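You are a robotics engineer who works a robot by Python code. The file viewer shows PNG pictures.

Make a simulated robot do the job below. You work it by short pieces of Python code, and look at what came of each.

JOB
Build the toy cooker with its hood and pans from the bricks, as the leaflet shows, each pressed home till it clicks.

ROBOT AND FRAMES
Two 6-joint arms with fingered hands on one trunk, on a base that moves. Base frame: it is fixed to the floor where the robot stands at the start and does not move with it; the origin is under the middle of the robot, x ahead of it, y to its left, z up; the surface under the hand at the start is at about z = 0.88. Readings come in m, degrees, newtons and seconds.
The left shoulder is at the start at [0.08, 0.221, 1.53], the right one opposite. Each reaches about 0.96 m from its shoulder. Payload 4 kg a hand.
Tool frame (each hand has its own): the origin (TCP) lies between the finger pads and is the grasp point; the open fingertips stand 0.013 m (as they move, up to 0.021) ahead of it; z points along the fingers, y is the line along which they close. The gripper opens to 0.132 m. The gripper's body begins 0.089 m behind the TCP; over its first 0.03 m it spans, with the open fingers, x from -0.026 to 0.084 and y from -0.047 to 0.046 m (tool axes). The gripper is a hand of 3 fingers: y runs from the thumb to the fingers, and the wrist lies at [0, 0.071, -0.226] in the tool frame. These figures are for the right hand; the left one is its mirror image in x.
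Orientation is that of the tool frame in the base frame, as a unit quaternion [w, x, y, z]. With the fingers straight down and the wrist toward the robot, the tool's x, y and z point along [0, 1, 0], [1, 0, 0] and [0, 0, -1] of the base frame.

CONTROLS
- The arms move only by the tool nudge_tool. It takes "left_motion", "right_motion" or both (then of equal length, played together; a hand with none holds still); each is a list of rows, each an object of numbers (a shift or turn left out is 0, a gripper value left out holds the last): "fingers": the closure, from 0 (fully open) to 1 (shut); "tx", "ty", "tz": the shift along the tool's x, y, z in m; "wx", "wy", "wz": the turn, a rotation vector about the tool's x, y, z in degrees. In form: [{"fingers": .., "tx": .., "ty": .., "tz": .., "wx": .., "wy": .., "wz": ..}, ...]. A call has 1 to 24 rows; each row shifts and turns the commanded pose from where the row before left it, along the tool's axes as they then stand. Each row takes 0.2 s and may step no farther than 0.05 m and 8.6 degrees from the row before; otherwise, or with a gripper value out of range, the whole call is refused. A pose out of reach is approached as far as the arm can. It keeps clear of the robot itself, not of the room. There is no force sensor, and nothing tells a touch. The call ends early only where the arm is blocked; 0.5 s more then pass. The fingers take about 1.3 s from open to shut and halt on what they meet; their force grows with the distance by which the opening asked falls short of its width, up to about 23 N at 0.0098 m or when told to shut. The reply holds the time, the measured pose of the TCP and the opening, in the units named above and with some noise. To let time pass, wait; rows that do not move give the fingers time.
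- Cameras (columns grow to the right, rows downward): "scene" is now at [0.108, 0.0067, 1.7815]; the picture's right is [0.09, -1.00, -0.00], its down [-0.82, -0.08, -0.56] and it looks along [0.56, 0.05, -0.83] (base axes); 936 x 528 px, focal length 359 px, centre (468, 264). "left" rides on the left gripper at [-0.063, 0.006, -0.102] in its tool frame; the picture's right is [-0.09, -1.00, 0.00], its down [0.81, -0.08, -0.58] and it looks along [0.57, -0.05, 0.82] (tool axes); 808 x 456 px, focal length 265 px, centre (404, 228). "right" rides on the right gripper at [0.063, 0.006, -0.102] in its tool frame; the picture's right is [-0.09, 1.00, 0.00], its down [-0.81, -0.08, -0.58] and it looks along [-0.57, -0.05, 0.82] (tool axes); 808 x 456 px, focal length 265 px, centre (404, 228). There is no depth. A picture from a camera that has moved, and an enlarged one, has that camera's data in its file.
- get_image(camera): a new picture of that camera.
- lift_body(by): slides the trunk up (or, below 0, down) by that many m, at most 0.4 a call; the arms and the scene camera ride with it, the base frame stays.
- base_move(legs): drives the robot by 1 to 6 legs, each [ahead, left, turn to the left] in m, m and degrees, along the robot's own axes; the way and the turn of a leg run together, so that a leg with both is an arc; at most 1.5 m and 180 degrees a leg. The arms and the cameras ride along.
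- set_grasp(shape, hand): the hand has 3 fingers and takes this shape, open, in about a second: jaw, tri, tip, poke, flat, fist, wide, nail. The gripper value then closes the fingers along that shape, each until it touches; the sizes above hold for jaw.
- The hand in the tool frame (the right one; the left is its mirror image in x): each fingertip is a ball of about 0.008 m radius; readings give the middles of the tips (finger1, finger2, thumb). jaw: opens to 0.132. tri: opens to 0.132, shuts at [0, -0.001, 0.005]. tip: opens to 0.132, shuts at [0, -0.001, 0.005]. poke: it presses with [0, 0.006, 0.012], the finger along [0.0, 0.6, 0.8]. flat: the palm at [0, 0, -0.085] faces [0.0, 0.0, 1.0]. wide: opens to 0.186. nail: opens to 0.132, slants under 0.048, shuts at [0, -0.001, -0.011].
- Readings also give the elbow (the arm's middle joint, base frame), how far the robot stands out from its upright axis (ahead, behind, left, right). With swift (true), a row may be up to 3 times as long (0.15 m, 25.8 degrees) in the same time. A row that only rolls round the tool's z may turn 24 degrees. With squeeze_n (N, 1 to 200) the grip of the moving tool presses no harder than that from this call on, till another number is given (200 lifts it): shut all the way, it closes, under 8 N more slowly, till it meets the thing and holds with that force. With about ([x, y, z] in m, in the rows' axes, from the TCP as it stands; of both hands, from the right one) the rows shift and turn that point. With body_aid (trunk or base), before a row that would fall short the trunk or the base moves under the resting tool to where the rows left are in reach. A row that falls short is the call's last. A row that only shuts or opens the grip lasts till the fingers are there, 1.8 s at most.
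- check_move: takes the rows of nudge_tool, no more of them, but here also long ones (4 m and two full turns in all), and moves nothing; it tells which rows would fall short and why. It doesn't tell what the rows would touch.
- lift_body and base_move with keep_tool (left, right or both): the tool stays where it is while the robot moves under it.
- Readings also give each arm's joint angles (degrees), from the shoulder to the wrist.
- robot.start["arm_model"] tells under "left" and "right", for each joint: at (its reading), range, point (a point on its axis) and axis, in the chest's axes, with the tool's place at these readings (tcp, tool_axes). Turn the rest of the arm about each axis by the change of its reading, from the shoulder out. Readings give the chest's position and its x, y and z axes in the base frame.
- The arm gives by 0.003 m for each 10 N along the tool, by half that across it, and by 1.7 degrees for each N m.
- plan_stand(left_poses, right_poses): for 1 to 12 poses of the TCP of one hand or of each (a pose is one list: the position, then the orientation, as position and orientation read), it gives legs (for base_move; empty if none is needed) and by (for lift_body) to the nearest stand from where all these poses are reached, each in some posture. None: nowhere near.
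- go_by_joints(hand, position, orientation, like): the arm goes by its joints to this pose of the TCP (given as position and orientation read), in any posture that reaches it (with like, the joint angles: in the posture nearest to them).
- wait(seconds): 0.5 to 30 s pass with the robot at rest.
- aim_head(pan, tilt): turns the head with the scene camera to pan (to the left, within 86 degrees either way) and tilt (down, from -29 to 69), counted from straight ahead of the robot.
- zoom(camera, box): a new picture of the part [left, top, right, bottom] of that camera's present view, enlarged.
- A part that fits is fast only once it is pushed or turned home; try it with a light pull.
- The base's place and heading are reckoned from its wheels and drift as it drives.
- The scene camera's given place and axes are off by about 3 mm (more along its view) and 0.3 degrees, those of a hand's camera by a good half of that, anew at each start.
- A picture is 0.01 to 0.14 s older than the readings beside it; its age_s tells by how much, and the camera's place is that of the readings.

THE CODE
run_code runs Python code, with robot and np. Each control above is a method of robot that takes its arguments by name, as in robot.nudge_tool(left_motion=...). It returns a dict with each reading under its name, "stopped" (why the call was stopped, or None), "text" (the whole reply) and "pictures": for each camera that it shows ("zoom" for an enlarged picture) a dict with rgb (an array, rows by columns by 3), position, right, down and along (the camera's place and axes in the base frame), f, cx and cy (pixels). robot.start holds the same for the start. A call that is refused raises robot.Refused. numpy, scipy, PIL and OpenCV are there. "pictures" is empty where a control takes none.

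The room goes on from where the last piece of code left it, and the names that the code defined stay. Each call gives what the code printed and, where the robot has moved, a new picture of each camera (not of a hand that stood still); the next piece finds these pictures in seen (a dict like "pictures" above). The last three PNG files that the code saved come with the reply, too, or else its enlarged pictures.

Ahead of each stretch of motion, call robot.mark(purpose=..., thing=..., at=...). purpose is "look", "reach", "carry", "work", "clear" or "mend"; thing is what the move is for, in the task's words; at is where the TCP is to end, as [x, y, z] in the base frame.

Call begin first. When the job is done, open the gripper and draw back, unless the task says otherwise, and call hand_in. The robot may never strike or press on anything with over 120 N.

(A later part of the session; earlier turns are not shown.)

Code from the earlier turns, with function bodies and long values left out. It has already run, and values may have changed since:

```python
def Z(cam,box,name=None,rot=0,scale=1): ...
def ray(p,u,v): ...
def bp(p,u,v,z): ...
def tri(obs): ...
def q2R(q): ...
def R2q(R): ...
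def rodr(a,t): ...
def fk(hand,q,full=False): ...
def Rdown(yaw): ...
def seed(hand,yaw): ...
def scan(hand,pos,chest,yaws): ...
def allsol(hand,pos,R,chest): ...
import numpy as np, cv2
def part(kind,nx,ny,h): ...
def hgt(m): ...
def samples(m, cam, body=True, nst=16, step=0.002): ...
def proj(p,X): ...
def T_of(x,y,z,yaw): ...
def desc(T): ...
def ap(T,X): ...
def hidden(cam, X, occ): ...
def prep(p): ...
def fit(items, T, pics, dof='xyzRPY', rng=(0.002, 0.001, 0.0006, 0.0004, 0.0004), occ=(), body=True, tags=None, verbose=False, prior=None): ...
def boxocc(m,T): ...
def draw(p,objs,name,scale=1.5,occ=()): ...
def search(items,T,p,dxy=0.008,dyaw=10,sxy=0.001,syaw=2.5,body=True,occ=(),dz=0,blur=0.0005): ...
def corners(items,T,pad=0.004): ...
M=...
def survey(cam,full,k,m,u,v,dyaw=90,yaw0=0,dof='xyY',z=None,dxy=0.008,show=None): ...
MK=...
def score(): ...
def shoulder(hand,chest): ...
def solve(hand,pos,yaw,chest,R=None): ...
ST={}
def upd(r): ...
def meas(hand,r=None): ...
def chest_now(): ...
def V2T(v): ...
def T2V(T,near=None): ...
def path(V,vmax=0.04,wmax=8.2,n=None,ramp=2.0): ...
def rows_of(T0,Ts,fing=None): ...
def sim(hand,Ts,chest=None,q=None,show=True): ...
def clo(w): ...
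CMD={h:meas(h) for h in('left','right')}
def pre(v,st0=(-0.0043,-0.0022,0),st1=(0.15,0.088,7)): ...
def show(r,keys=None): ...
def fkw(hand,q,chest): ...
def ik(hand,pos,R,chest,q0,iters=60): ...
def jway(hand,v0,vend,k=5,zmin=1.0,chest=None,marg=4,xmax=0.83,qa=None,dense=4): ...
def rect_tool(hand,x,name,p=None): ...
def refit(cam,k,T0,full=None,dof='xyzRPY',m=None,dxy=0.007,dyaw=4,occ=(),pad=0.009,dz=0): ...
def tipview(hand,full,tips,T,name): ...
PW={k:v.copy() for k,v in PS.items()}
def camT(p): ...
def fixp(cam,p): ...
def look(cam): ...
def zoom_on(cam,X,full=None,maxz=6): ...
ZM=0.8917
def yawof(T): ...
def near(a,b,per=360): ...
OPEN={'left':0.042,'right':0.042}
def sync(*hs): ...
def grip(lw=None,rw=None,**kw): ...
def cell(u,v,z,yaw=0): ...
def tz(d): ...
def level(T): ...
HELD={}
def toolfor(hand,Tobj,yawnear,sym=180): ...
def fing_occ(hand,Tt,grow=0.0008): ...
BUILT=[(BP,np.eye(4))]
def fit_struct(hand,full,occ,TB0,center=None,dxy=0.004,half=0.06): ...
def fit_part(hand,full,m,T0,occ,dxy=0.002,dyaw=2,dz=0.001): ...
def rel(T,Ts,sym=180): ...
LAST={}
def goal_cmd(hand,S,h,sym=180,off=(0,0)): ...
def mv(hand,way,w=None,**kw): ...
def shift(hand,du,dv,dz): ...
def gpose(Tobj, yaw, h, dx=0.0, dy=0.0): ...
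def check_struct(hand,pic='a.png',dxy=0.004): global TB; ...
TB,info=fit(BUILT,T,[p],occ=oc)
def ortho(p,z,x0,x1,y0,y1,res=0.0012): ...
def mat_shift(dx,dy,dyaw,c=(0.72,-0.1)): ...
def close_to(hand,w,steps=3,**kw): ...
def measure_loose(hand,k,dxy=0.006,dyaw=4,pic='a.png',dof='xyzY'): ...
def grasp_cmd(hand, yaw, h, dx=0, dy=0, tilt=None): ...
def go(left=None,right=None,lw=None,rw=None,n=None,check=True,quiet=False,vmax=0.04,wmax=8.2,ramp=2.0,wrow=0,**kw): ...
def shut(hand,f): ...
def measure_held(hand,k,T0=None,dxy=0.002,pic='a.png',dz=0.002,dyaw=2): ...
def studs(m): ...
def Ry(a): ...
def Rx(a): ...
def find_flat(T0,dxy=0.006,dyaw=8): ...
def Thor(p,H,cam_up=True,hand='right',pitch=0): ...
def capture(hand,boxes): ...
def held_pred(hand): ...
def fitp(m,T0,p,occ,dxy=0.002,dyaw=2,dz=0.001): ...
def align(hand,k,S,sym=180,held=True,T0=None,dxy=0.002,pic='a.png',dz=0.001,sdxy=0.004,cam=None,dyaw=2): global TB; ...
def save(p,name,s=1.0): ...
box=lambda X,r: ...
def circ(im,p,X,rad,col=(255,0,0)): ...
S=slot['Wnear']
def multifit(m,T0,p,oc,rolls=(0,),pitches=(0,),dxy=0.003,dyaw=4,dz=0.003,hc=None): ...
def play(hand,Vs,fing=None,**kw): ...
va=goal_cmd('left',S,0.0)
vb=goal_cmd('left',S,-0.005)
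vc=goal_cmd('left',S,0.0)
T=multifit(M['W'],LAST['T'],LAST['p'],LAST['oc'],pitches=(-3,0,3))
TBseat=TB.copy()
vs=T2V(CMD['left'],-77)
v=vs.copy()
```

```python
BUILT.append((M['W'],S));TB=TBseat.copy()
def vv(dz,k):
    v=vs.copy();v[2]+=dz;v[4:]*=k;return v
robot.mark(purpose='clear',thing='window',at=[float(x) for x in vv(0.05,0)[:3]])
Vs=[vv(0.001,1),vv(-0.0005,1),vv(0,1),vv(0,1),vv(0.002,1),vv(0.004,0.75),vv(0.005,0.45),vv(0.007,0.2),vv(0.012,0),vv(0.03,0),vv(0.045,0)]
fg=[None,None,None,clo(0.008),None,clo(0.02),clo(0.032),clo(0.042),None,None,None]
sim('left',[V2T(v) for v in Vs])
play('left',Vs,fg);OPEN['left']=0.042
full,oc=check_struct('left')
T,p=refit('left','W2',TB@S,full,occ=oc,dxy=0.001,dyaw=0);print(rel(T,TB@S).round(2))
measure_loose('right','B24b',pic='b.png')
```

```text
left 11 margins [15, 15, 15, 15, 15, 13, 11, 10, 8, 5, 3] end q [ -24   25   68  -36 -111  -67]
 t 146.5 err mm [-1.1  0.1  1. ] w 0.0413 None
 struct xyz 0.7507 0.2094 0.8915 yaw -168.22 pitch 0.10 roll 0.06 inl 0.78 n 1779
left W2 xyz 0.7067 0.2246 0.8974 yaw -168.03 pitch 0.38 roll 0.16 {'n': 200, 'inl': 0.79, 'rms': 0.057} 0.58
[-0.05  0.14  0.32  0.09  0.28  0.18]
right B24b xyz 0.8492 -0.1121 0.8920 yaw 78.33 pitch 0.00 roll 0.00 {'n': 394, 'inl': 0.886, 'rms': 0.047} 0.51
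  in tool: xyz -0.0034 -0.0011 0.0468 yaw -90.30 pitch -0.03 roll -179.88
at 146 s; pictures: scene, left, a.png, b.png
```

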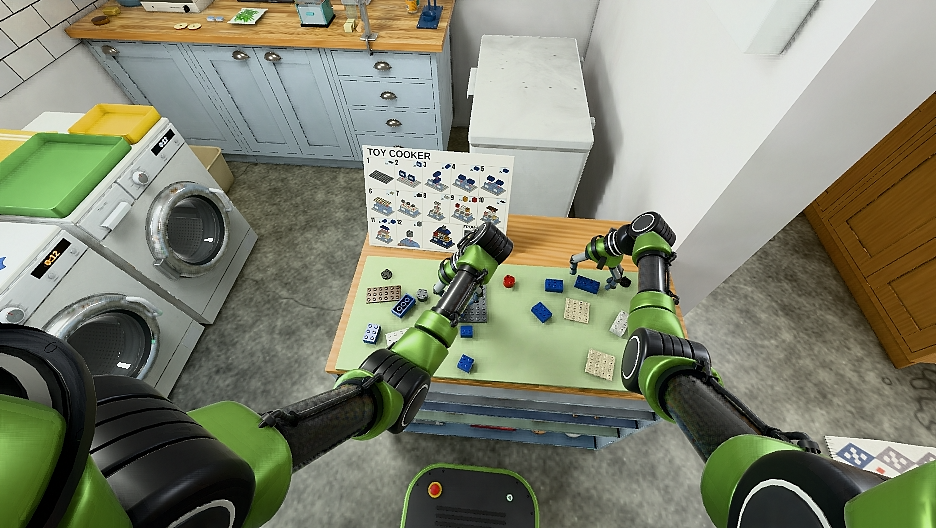

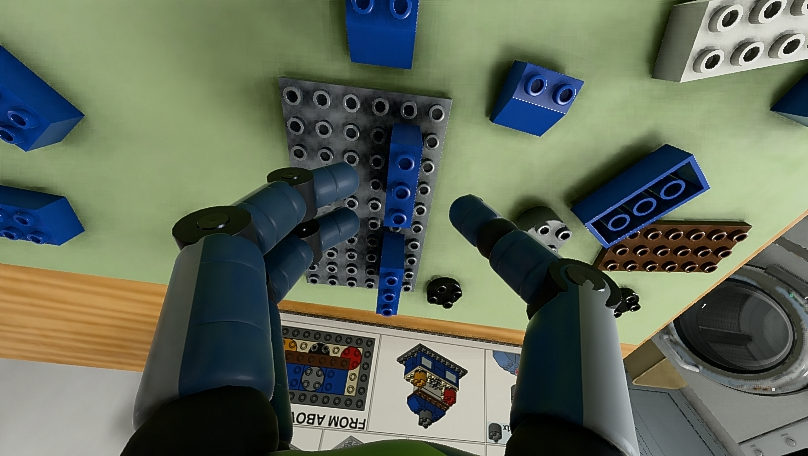

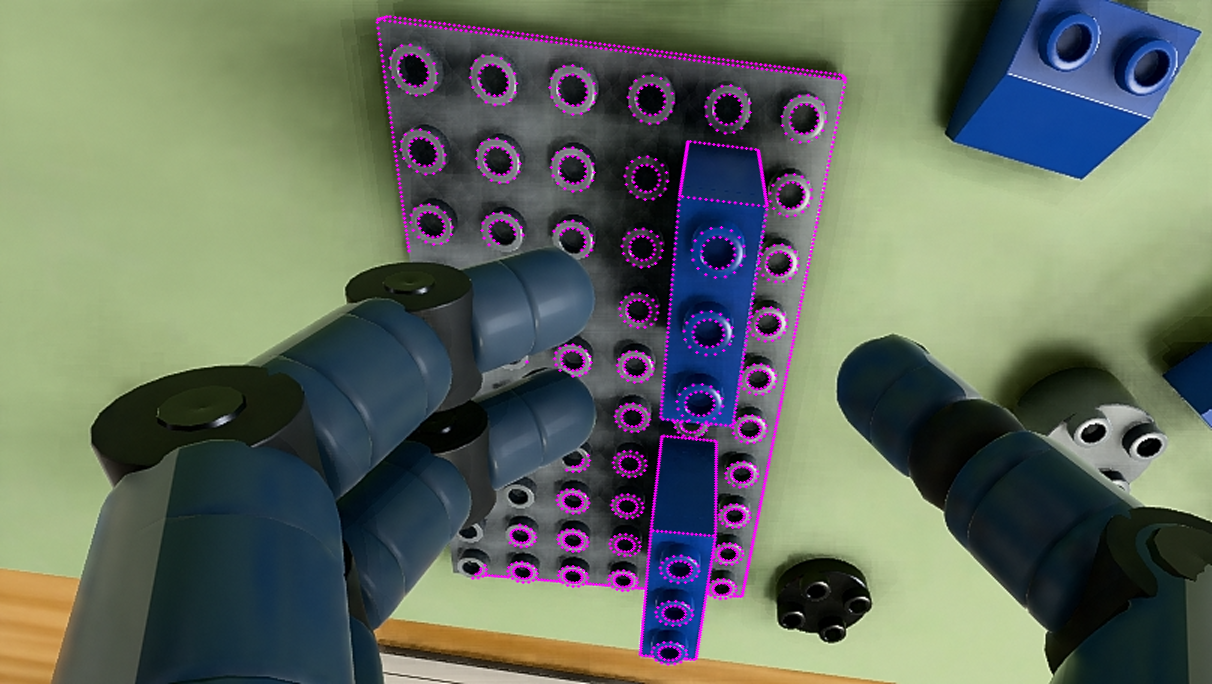

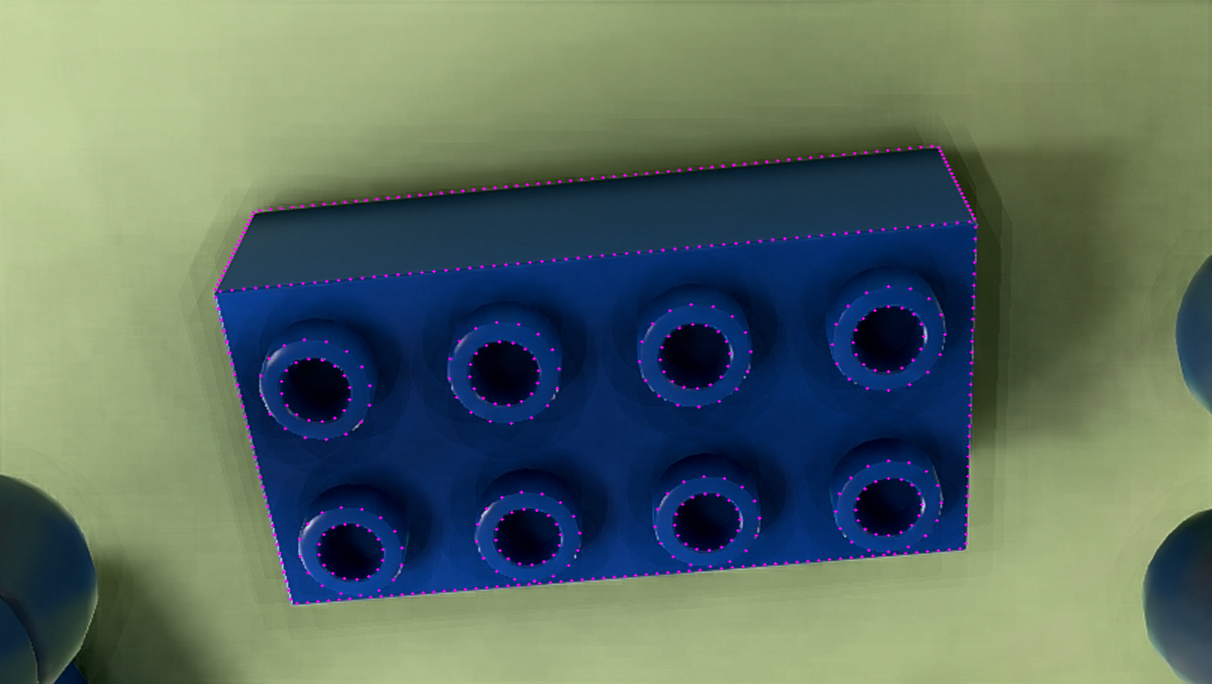

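```python
M['B24p']=dict(M['B24'],plain=True);MK['Bu']='B24p'
full=look('left');oc=fing_occ('left',full['tool'])
PW['Bu'],p=refit('left','Bu',T_of(0.685,0.365,ZM+0.00445,-27),full,dof='xyY',dxy=0.012,dyaw=10,occ=oc,pad=0.015)
draw(p,[(M['B24p'],PW['Bu'])],'a.png',1,oc)
for k in ('Br','S1','S2','Wh2'):
    T0=PW[k].copy();T0[2,3]=ZM
    try: PW[k],p=refit('left',k,T0,full,dof='xyY',dxy=0.006,dyaw=4,occ=oc)
    except Exception as e: print(k,e)
PW['K1'],p=refit('left','K1',T_of(0.815,0.30,ZM,0),full,dof='xyY',dxy=0.02,dyaw=45,occ=oc,pad=0.02);draw(p,[(M['K'],PW['K1'])],'b.png',1,oc)
fs=look('scene');p=zoom_on('scene',np.array([[0.55,0.25,ZM],[0.85,0.5,ZM],[0.55,0.5,ZM],[0.85,0.25,ZM]]),fs);save(p,'c.png')
print(desc(PW['G']))
```

```text
left Bu xyz 0.6798 0.3775 0.8947 yaw -23.12 pitch 0.00 roll 0.00 {'n': 165, 'inl': 0.818, 'rms': 0.052} 0.52
left Br xyz 0.7081 0.4474 0.8903 yaw -72.58 pitch 0.00 roll 0.00 {'n': 754, 'inl': 0.763, 'rms': 0.056} 0.5
left S1 xyz 0.6444 0.1944 0.8914 yaw 12.11 pitch 0.00 roll 0.00 {'n': 95, 'inl': 0.905, 'rms': 0.047} 0.26
left S2 xyz 0.6501 0.2815 0.8905 yaw 3.62 pitch 0.00 roll 0.00 {'n': 169, 'inl': 0.663, 'rms': 0.051} 0.52
left Wh2 xyz 0.5899 0.3612 0.8902 yaw -61.26 pitch 0.00 roll 0.00 {'n': 236, 'inl': 0.809, 'rms': 0.049} 0.17
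left K1 xyz 0.8133 0.2996 0.8907 yaw -7.51 pitch 0.00 roll 0.00 {'n': 186, 'inl': 0.769, 'rms': 0.049} 0.49
xyz 0.7222 0.3344 0.8917 yaw 2.92 pitch 0.00 roll 0.00
at 146 s; pictures: a.png, b.png, c.png
```

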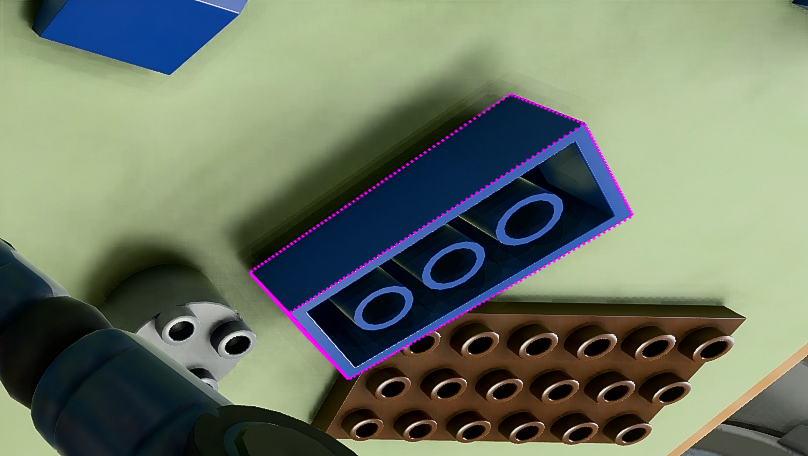

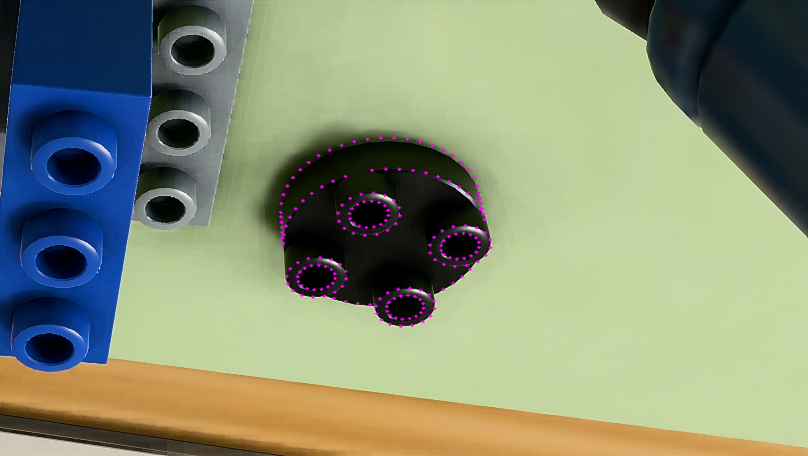

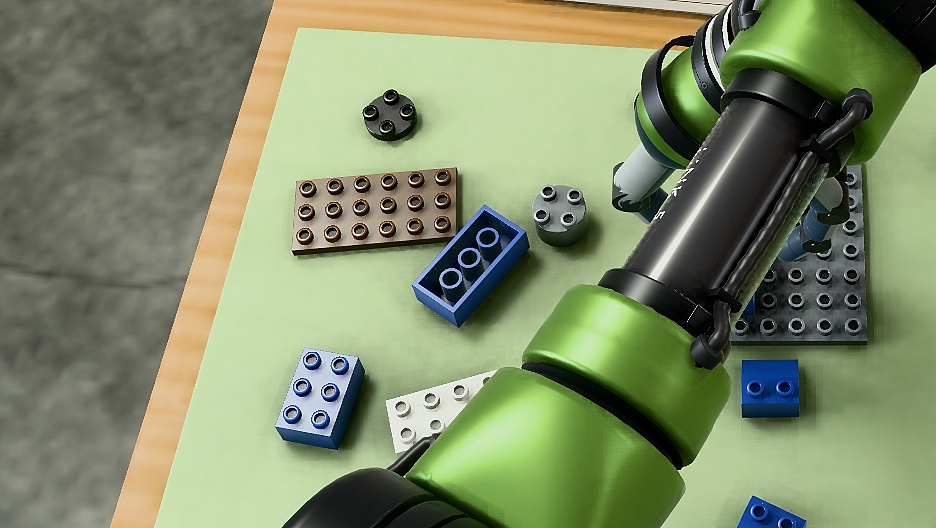

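```python
measure_loose('right','B24b',pic=None)
vg=grasp_cmd('right',yawof(PW['B24b'])-180,0.0162,dy=0.0005);print(vg)
va=vg.copy();va[2]+=0.016
Tu=PW['Bu'].copy();vlh=gpose(Tu,yawof(Tu)-90,0.047,dx=-0.005)
l0=T2V(CMD['left'],-77);l1=(l0+vlh)/2;l1[2]=0.975
robot.mark(purpose='reach',thing='blue 2x4 brick',at=[float(x) for x in vg[:3]])
go(right=[va,vg],left=[l1,vlh],lw=0.046,n=7)
r=shut('right',10);print(r['right_position'])
HELD['right']=np.linalg.inv(LAST['Tt']@np.linalg.inv(V2T(T2V(CMD['right'])))@CMD['right'])@PW['B24b']
v=vg.copy();v[2]+=0.005
r=play('right',[v,v,v,v]);print(r['right_fingertips'])
HELD['right']=np.linalg.inv(V2T(gpose(PW['B24b'],vg[3],0.0162,dy=0.0005)))@T_of(*PW['B24b'][:2,3],ZM,yawof(PW['B24b']))
measure_held('right','B24b',dxy=0.003,dz=0.003)
```

```text
right B24b xyz 0.8492 -0.1121 0.8921 yaw 78.32 pitch 0.00 roll 0.00 {'n': 394, 'inl': 0.868, 'rms': 0.048} 0.52
  in tool: xyz -0.0034 -0.0011 0.0468 yaw -90.29 pitch -0.03 roll -179.88
[   0.84854061   -0.11309368    0.91310063 -101.71396857   -0.00881664    0.12265624]
 t 149.1 left 7 rows; meas [   0.6735    0.3781    0.9448 -113.0692   -0.2474   -0.0664] err mm [-1.7 -1.4  1.1] w 0.0452 chest z 1.5308
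 t 149.1 right 7 rows; meas [   0.8505   -0.1133    0.914  -101.9341    0.1139   -0.0119] err mm [ 2.  -0.2  0.9] w 0.0811 chest z 1.5308
 t 150.7 w 0.0548 tips [[0.012, 0.0344, 0.0047], [-0.0127, 0.0338, 0.0051], [-0.0001, -0.0375, 0.0045]] gap 0.0546 None
[0.8503, -0.114, 0.9195]
 t 152.2 err mm [ 1.6 -1.4  5.8] w 0.045 None
[[0.0116, 0.0232, 0.0049], [-0.0127, 0.0232, 0.0057], [-0.0001, -0.0375, 0.0045]]
 in-hand change [ 0.8  -1.97 -2.92  1.96  0.71  0.24] | now xyz 0.0020 -0.0013 0.0241 yaw -90.29 pitch -0.70 roll -178.04 inl 0.31
at 152 s; pictures: scene, right, left, a.png
```

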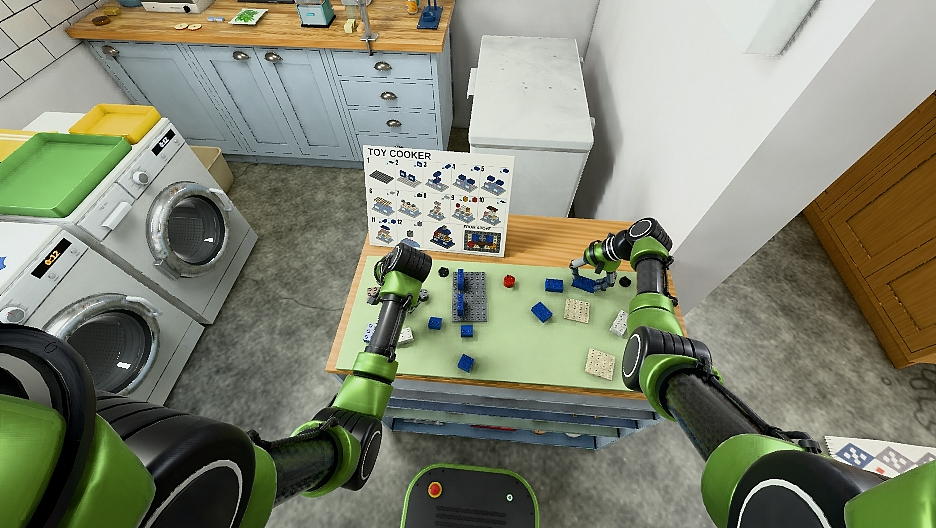

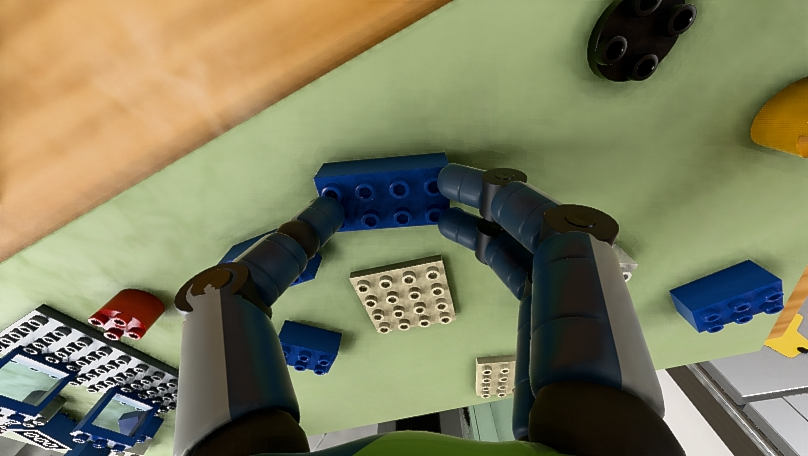

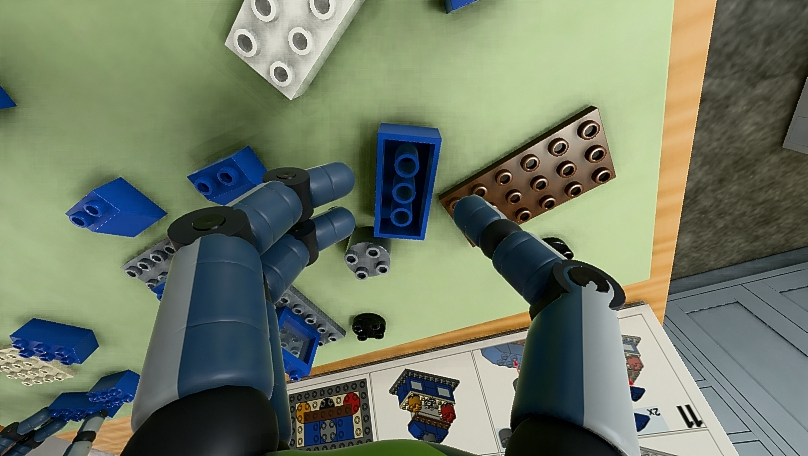

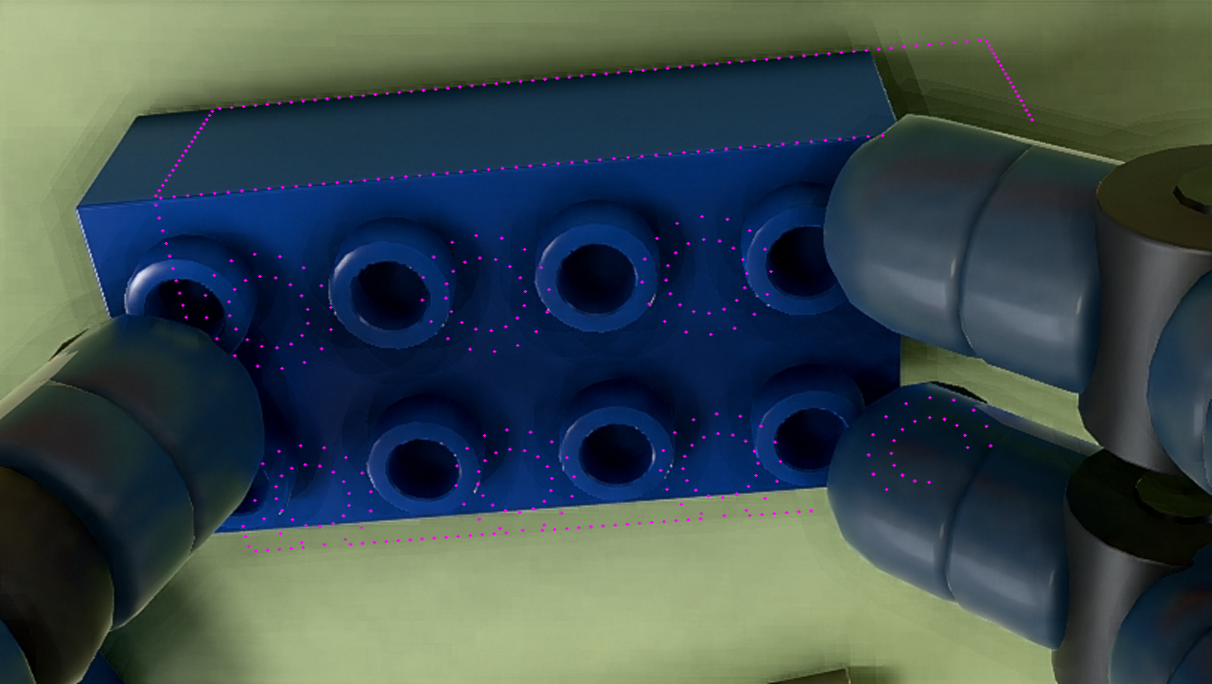

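```python
oc=fing_occ('right',LAST['Tt'])
T=multifit(M['B24'],LAST['T'],LAST['p'],oc,dxy=0.01,dz=0.008,dyaw=2)
HELD['right']=np.linalg.inv(LAST['Tt'])@T;print(desc(T),'| in tool',desc(HELD['right']),T2V(LAST['Tt']),T2V(CMD['right']))
draw(LAST['p'],[(M['B24'],T)],'a.png',occ=oc)
X=corners(M['B24'],T,0.02)
save(zoom_on('scene',X),'b.png');save(zoom_on('left',X),'c.png',1.5)
print(robot.get_image(camera='right')['text'][:1500])
```

```text
[0.92]
xyz 0.8517 -0.1052 0.8909 yaw 77.91 pitch 0.03 roll 0.50 | in tool xyz -0.0004 -0.0099 0.0310 yaw -90.05 pitch -0.09 roll -179.25 [   0.84983068   -0.11496561    0.921933   -102.14047391    0.01071497   -0.25795824] [   0.84854061   -0.11309368    0.91810063 -101.71396857   -0.00881664    0.12265624]
taken
at 152 s; pictures: a.png, b.png, c.png
```

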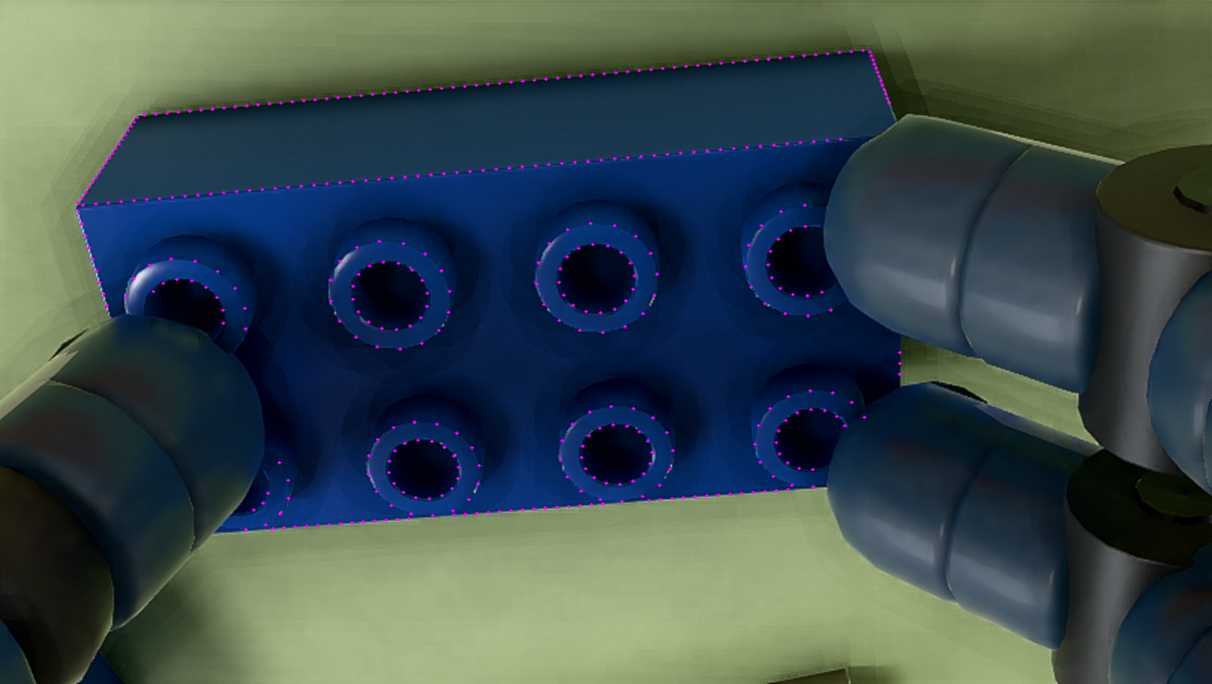

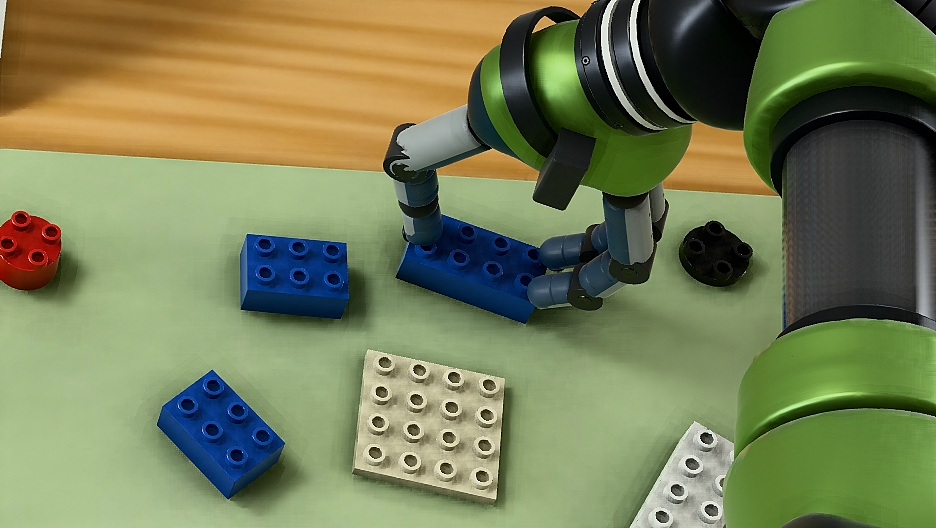

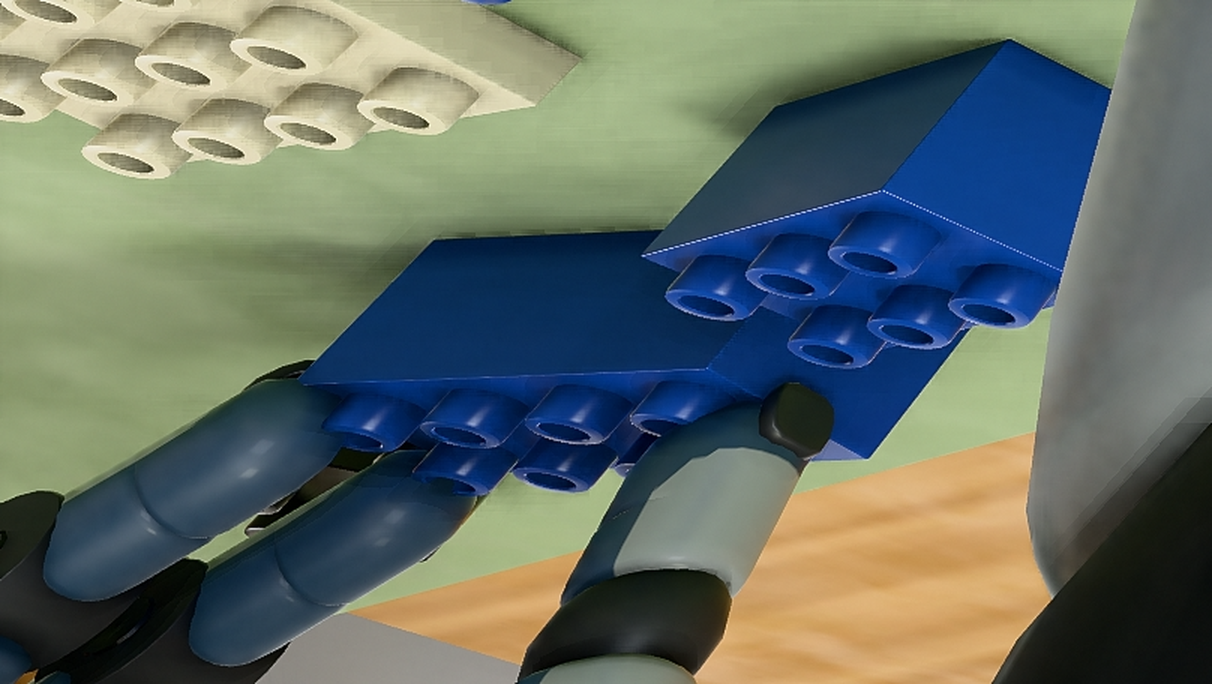

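```python
PW['B24b']=level(T);v0=T2V(CMD['right'],-102);yv=CMD['right'][:3,1]
def off(v,d=(0,0,0),dz=0):
    v=v.copy();v[:3]+=np.array(d);v[2]+=dz;return v
robot.mark(purpose='mend',thing='blue 2x4 brick',at=[float(x) for x in off(v0,-0.009*yv,0.008)[:3]])
r=play('right',[off(v0,0*yv,0.006),off(v0,-0.002*yv,0.011),off(v0,-0.009*yv,0.012)],[clo(0.048),None,clo(0.075)]);OPEN['right']=0.075
print(r['right_fingertips'])
measure_loose('right','B24b',dxy=0.008)
```

```text
t 153.3 err mm [-1.2 -0.   1.4] w 0.0736 None
[[0.0124, 0.0449, 0.0054], [-0.0125, 0.0445, 0.0048], [0.0007, -0.0455, 0.0041]]
right B24b xyz 0.8499 -0.1076 0.8913 yaw 78.20 pitch 0.00 roll 0.00 {'n': 393, 'inl': 0.883, 'rms': 0.047} 0.51
  in tool: xyz 0.0006 0.0033 0.0393 yaw -90.17 pitch -0.01 roll -179.82
at 153 s; pictures: scene, right, a.png
```

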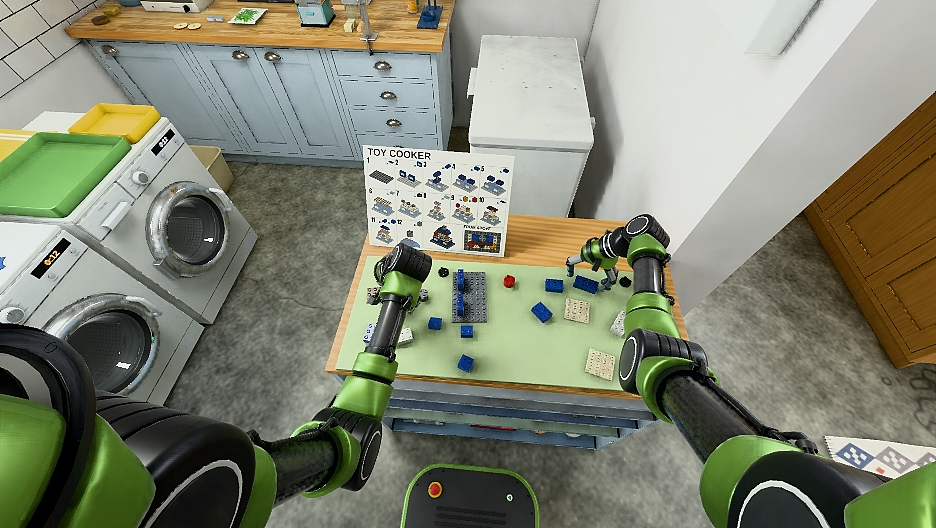

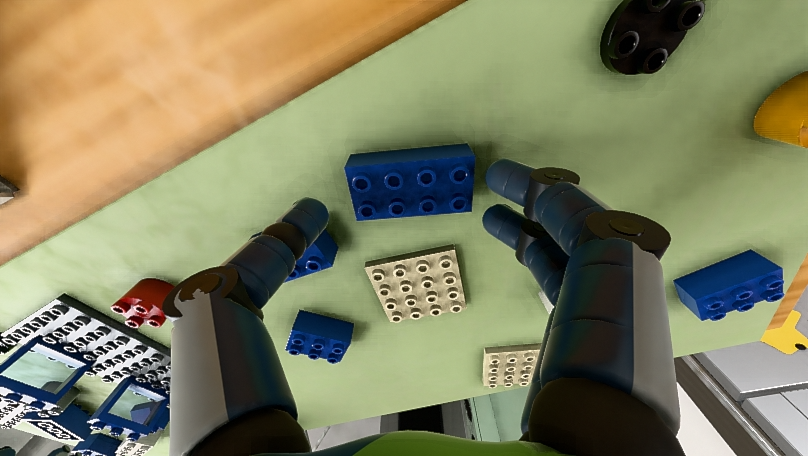

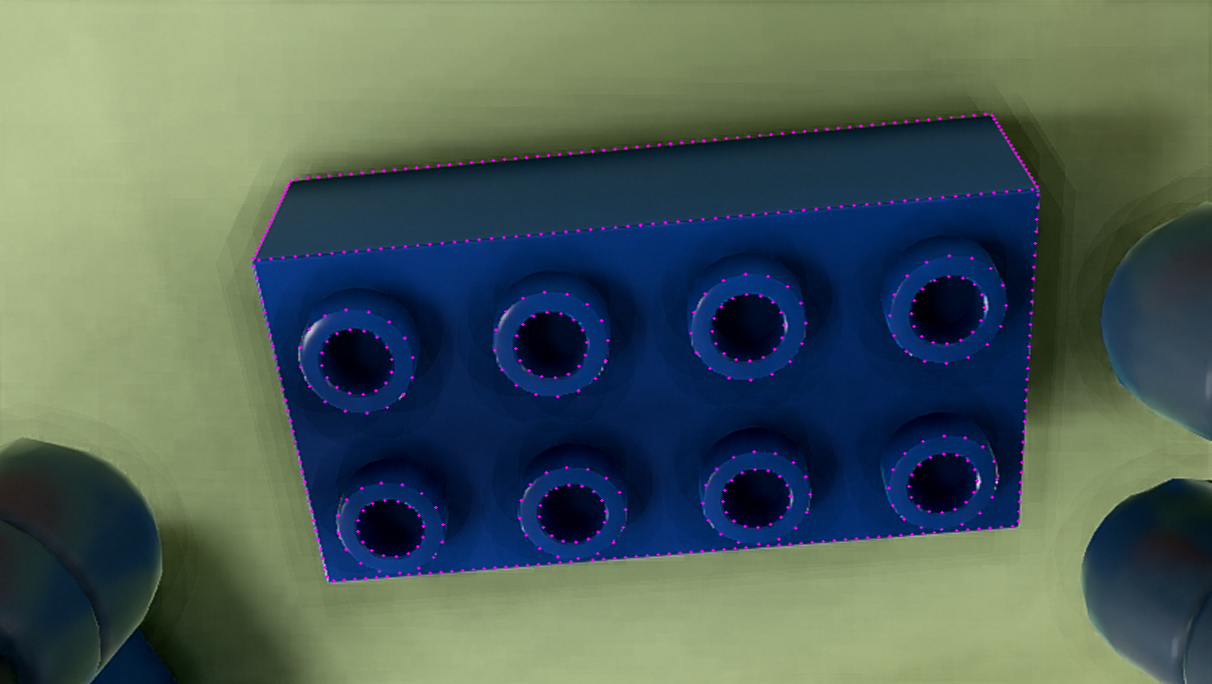

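```python
vg=grasp_cmd('right',yawof(PW['B24b'])-180,0.0128)
robot.mark(purpose='reach',thing='blue 2x4 brick',at=[float(x) for x in vg[:3]])
play('right',[off(vg,dz=0.019),off(vg,dz=0.012),off(vg,dz=0.005),vg])
def tipsnow(hand):
    t=np.array(ST[hand+'_fingertips']);return (t*1000).round(1).tolist()
measure_loose('right','B24b',dxy=0.003,pic=None);z0=ST['right_position'][2]
r=shut('right',4);print('dz',r['right_position'][2]-z0)
full,(p,)=capture('right',[corners(M['B24'],PW['B24b'],0.012)]);oc=fing_occ('right',full['tool'])
T,ip=fitp(M['B24'],PW['B24b'],p,oc,dxy=0.006,dz=0.003);HELD['right']=np.linalg.inv(full['tool'])@T;print(desc(T),desc(HELD['right']),ip)
draw(p,[(M['B24'],T)],'a.png',occ=oc);save(zoom_on('left',corners(M['B24'],T,0.02)),'c.png',1.5)
```

```text
t 154.6 err mm [ 0.3 -1.2  1.1] w 0.0738 None
right B24b xyz 0.8500 -0.1080 0.8909 yaw 78.10 pitch 0.00 roll 0.00 {'n': 386, 'inl': 0.855, 'rms': 0.045} 0.49
  in tool: xyz -0.0004 -0.0004 0.0185 yaw -89.64 pitch 0.04 roll 179.90
 t 156.1 w 0.0567 tips [[0.0116, 0.035, 0.0059], [-0.0116, 0.0352, 0.0053], [0.0001, -0.039, 0.0044]] gap 0.0571 None
dz 0.0017000000000000348
xyz 0.8497 -0.1072 0.8907 yaw 78.51 pitch -0.06 roll 0.60 xyz -0.0004 -0.0019 0.0204 yaw -90.07 pitch 0.01 roll -179.48 {'n': 368, 'inl': 0.9021739130434783, 'rms': 0.04076376394195248}
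at 156 s; pictures: scene, right, a.png, c.png
```

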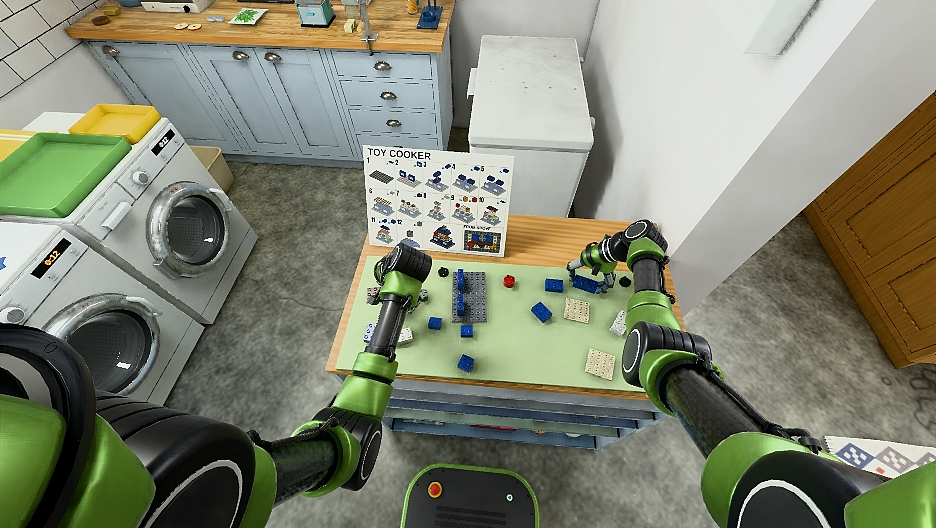

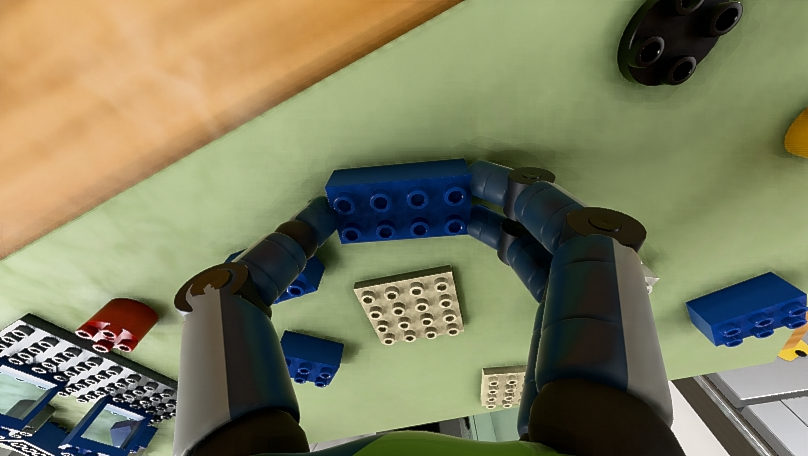

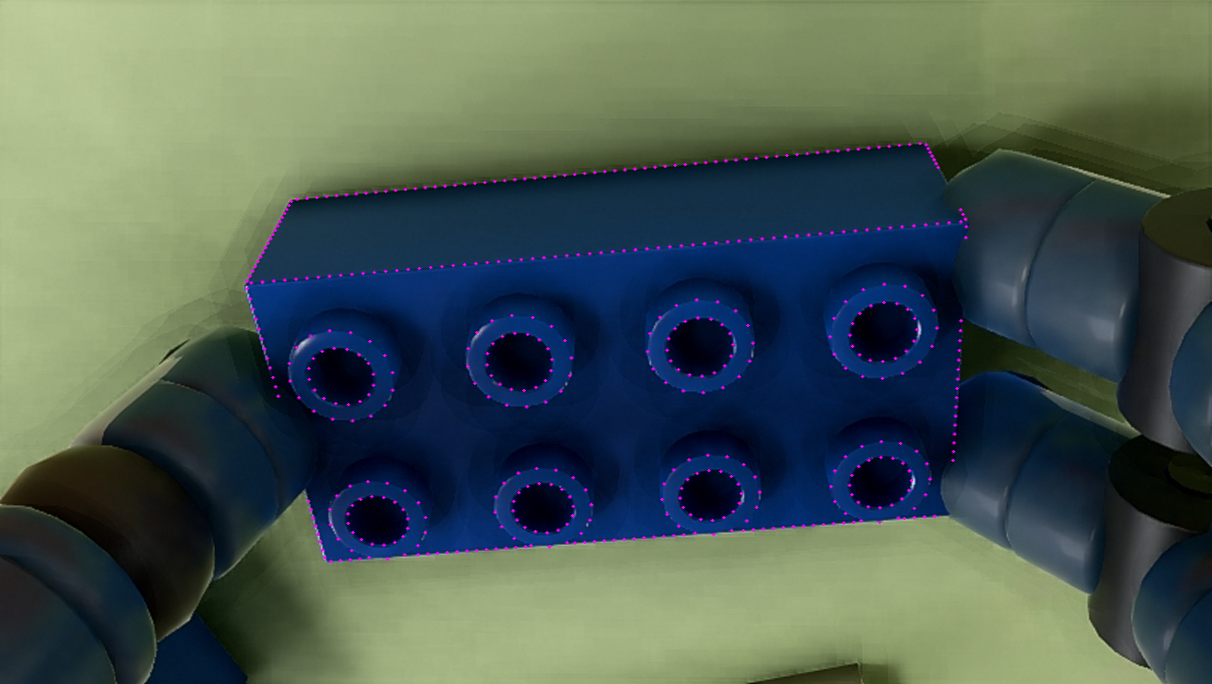

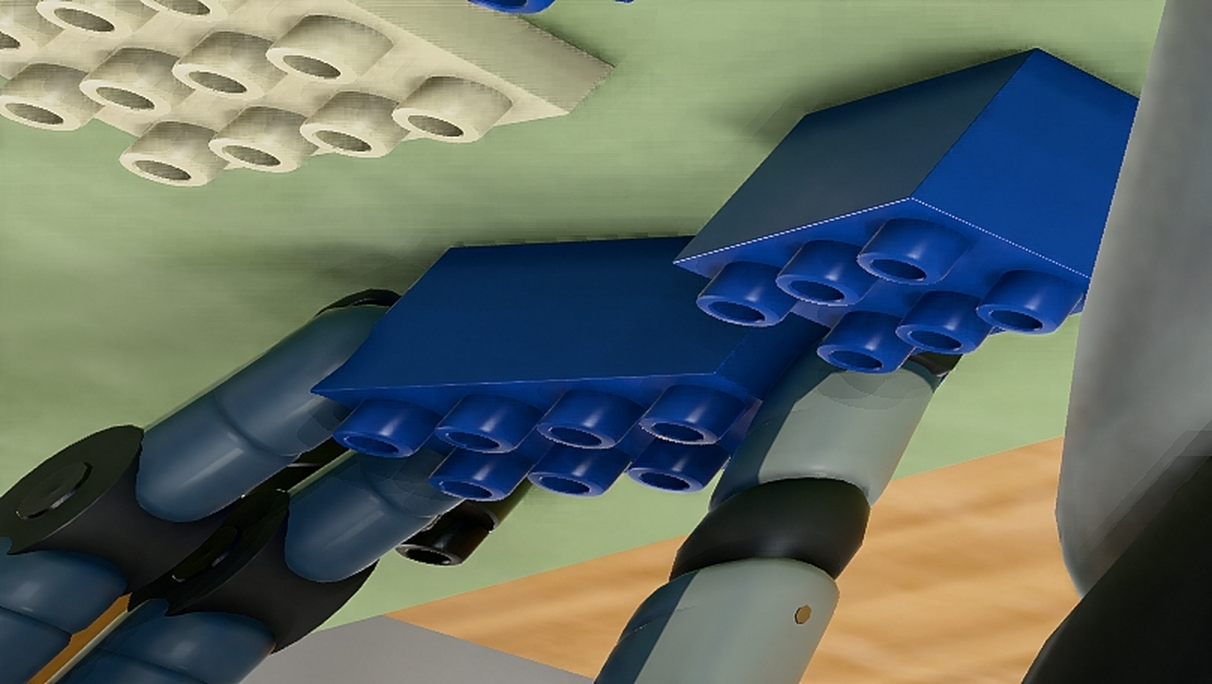

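```python
robot.mark(purpose='carry',thing='blue 2x4 brick',at=[float(x) for x in (TB@cell(4.5,2.5,0.021,90))[:3,3]])
r=play('right',[off(vg,dz=0.004),off(vg,dz=0.009)]);print(tipsnow('right'))
measure_held('right','B24b',dxy=0.004,dz=0.008)
```

```text
t 157.1 err mm [-0.6 -1.3  4.2] w 0.0506 None
[[12.5, 24.6, 5.4], [-12.0, 24.0, 5.1], [0.1, -43.1, 4.7]]
 in-hand change [  5.31  -1.41 -10.37   0.12  -0.13  -0.04] | now xyz 0.0009 -0.0072 0.0308 yaw -90.02 pitch 0.14 roll -179.36 inl 0.47
at 157 s; pictures: scene, right, a.png
```

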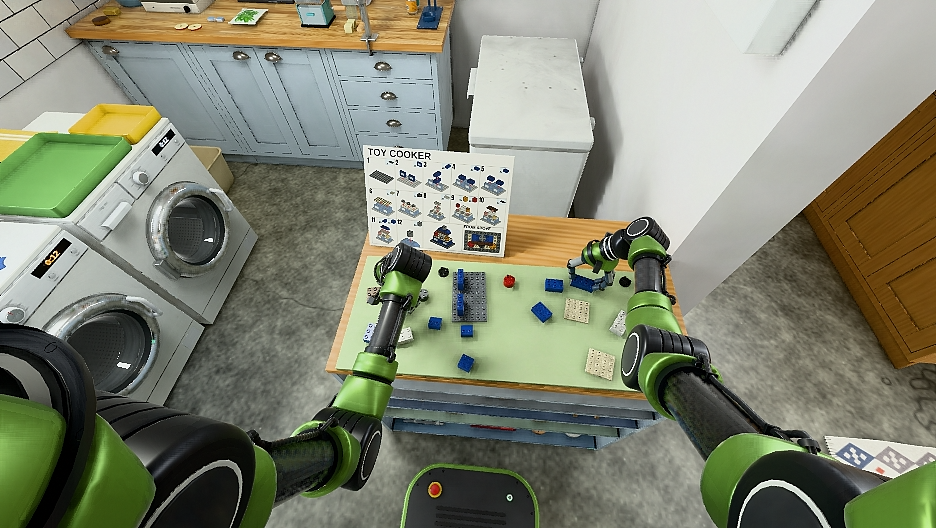

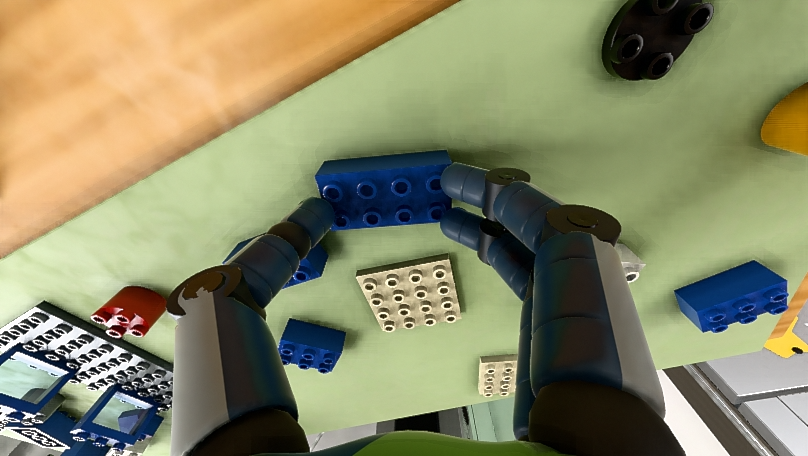

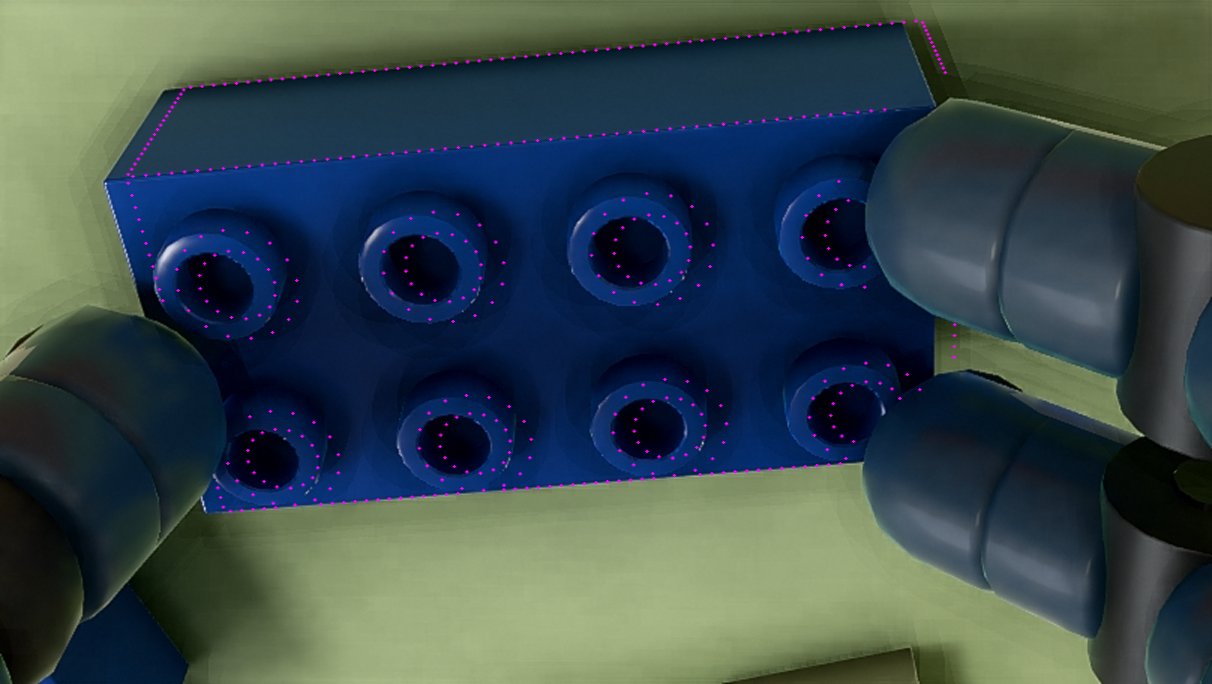

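```python
oc=fing_occ('right',LAST['Tt']);T=multifit(M['B24'],LAST['T'],LAST['p'],oc,dxy=0.004,dz=0.003,dyaw=2)
HELD['right']=np.linalg.inv(LAST['Tt'])@T;print(desc(T),'| in tool',desc(HELD['right']))
save(zoom_on('left',corners(M['B24'],T,0.02)),'b.png',1.5)
r=play('right',[off(vg,dz=0.012),off(vg,dz=0.014)]);print(tipsnow('right'),r['right_position'])
full,(p,)=capture('right',[corners(M['B24'],T,0.012)]);oc=fing_occ('right',full['tool'])
T=multifit(M['B24'],T,p,oc,dxy=0.008,dz=0.005,dyaw=4);HELD['right']=np.linalg.inv(full['tool'])@T;print(desc(T),'| in tool',desc(HELD['right']))
draw(p,[(M['B24'],T)],'a.png',occ=oc);save(zoom_on('left',corners(M['B24'],T,0.02)),'c.png',1.5)
```

```text
[0.93]
xyz 0.8515 -0.1004 0.8909 yaw 78.63 pitch 0.05 roll 0.60 | in tool xyz 0.0009 -0.0089 0.0308 yaw -90.13 pitch -0.06 roll -179.45
 t 158.2 err mm [-1.2 -1.   2.2] w 0.0403 None
[[12.5, 14.7, 6.4], [-12.1, 15.4, 6.0], [0.1, -43.1, 4.7]] [0.8491, -0.1087, 0.9248]
[0.78]
xyz 0.8499 -0.1059 0.8912 yaw 78.61 pitch -0.10 roll 0.63 | in tool xyz -0.0004 -0.0026 0.0338 yaw -90.03 pitch -0.15 roll -179.50
at 158 s; pictures: scene, right, b.png, a.png, c.png
```

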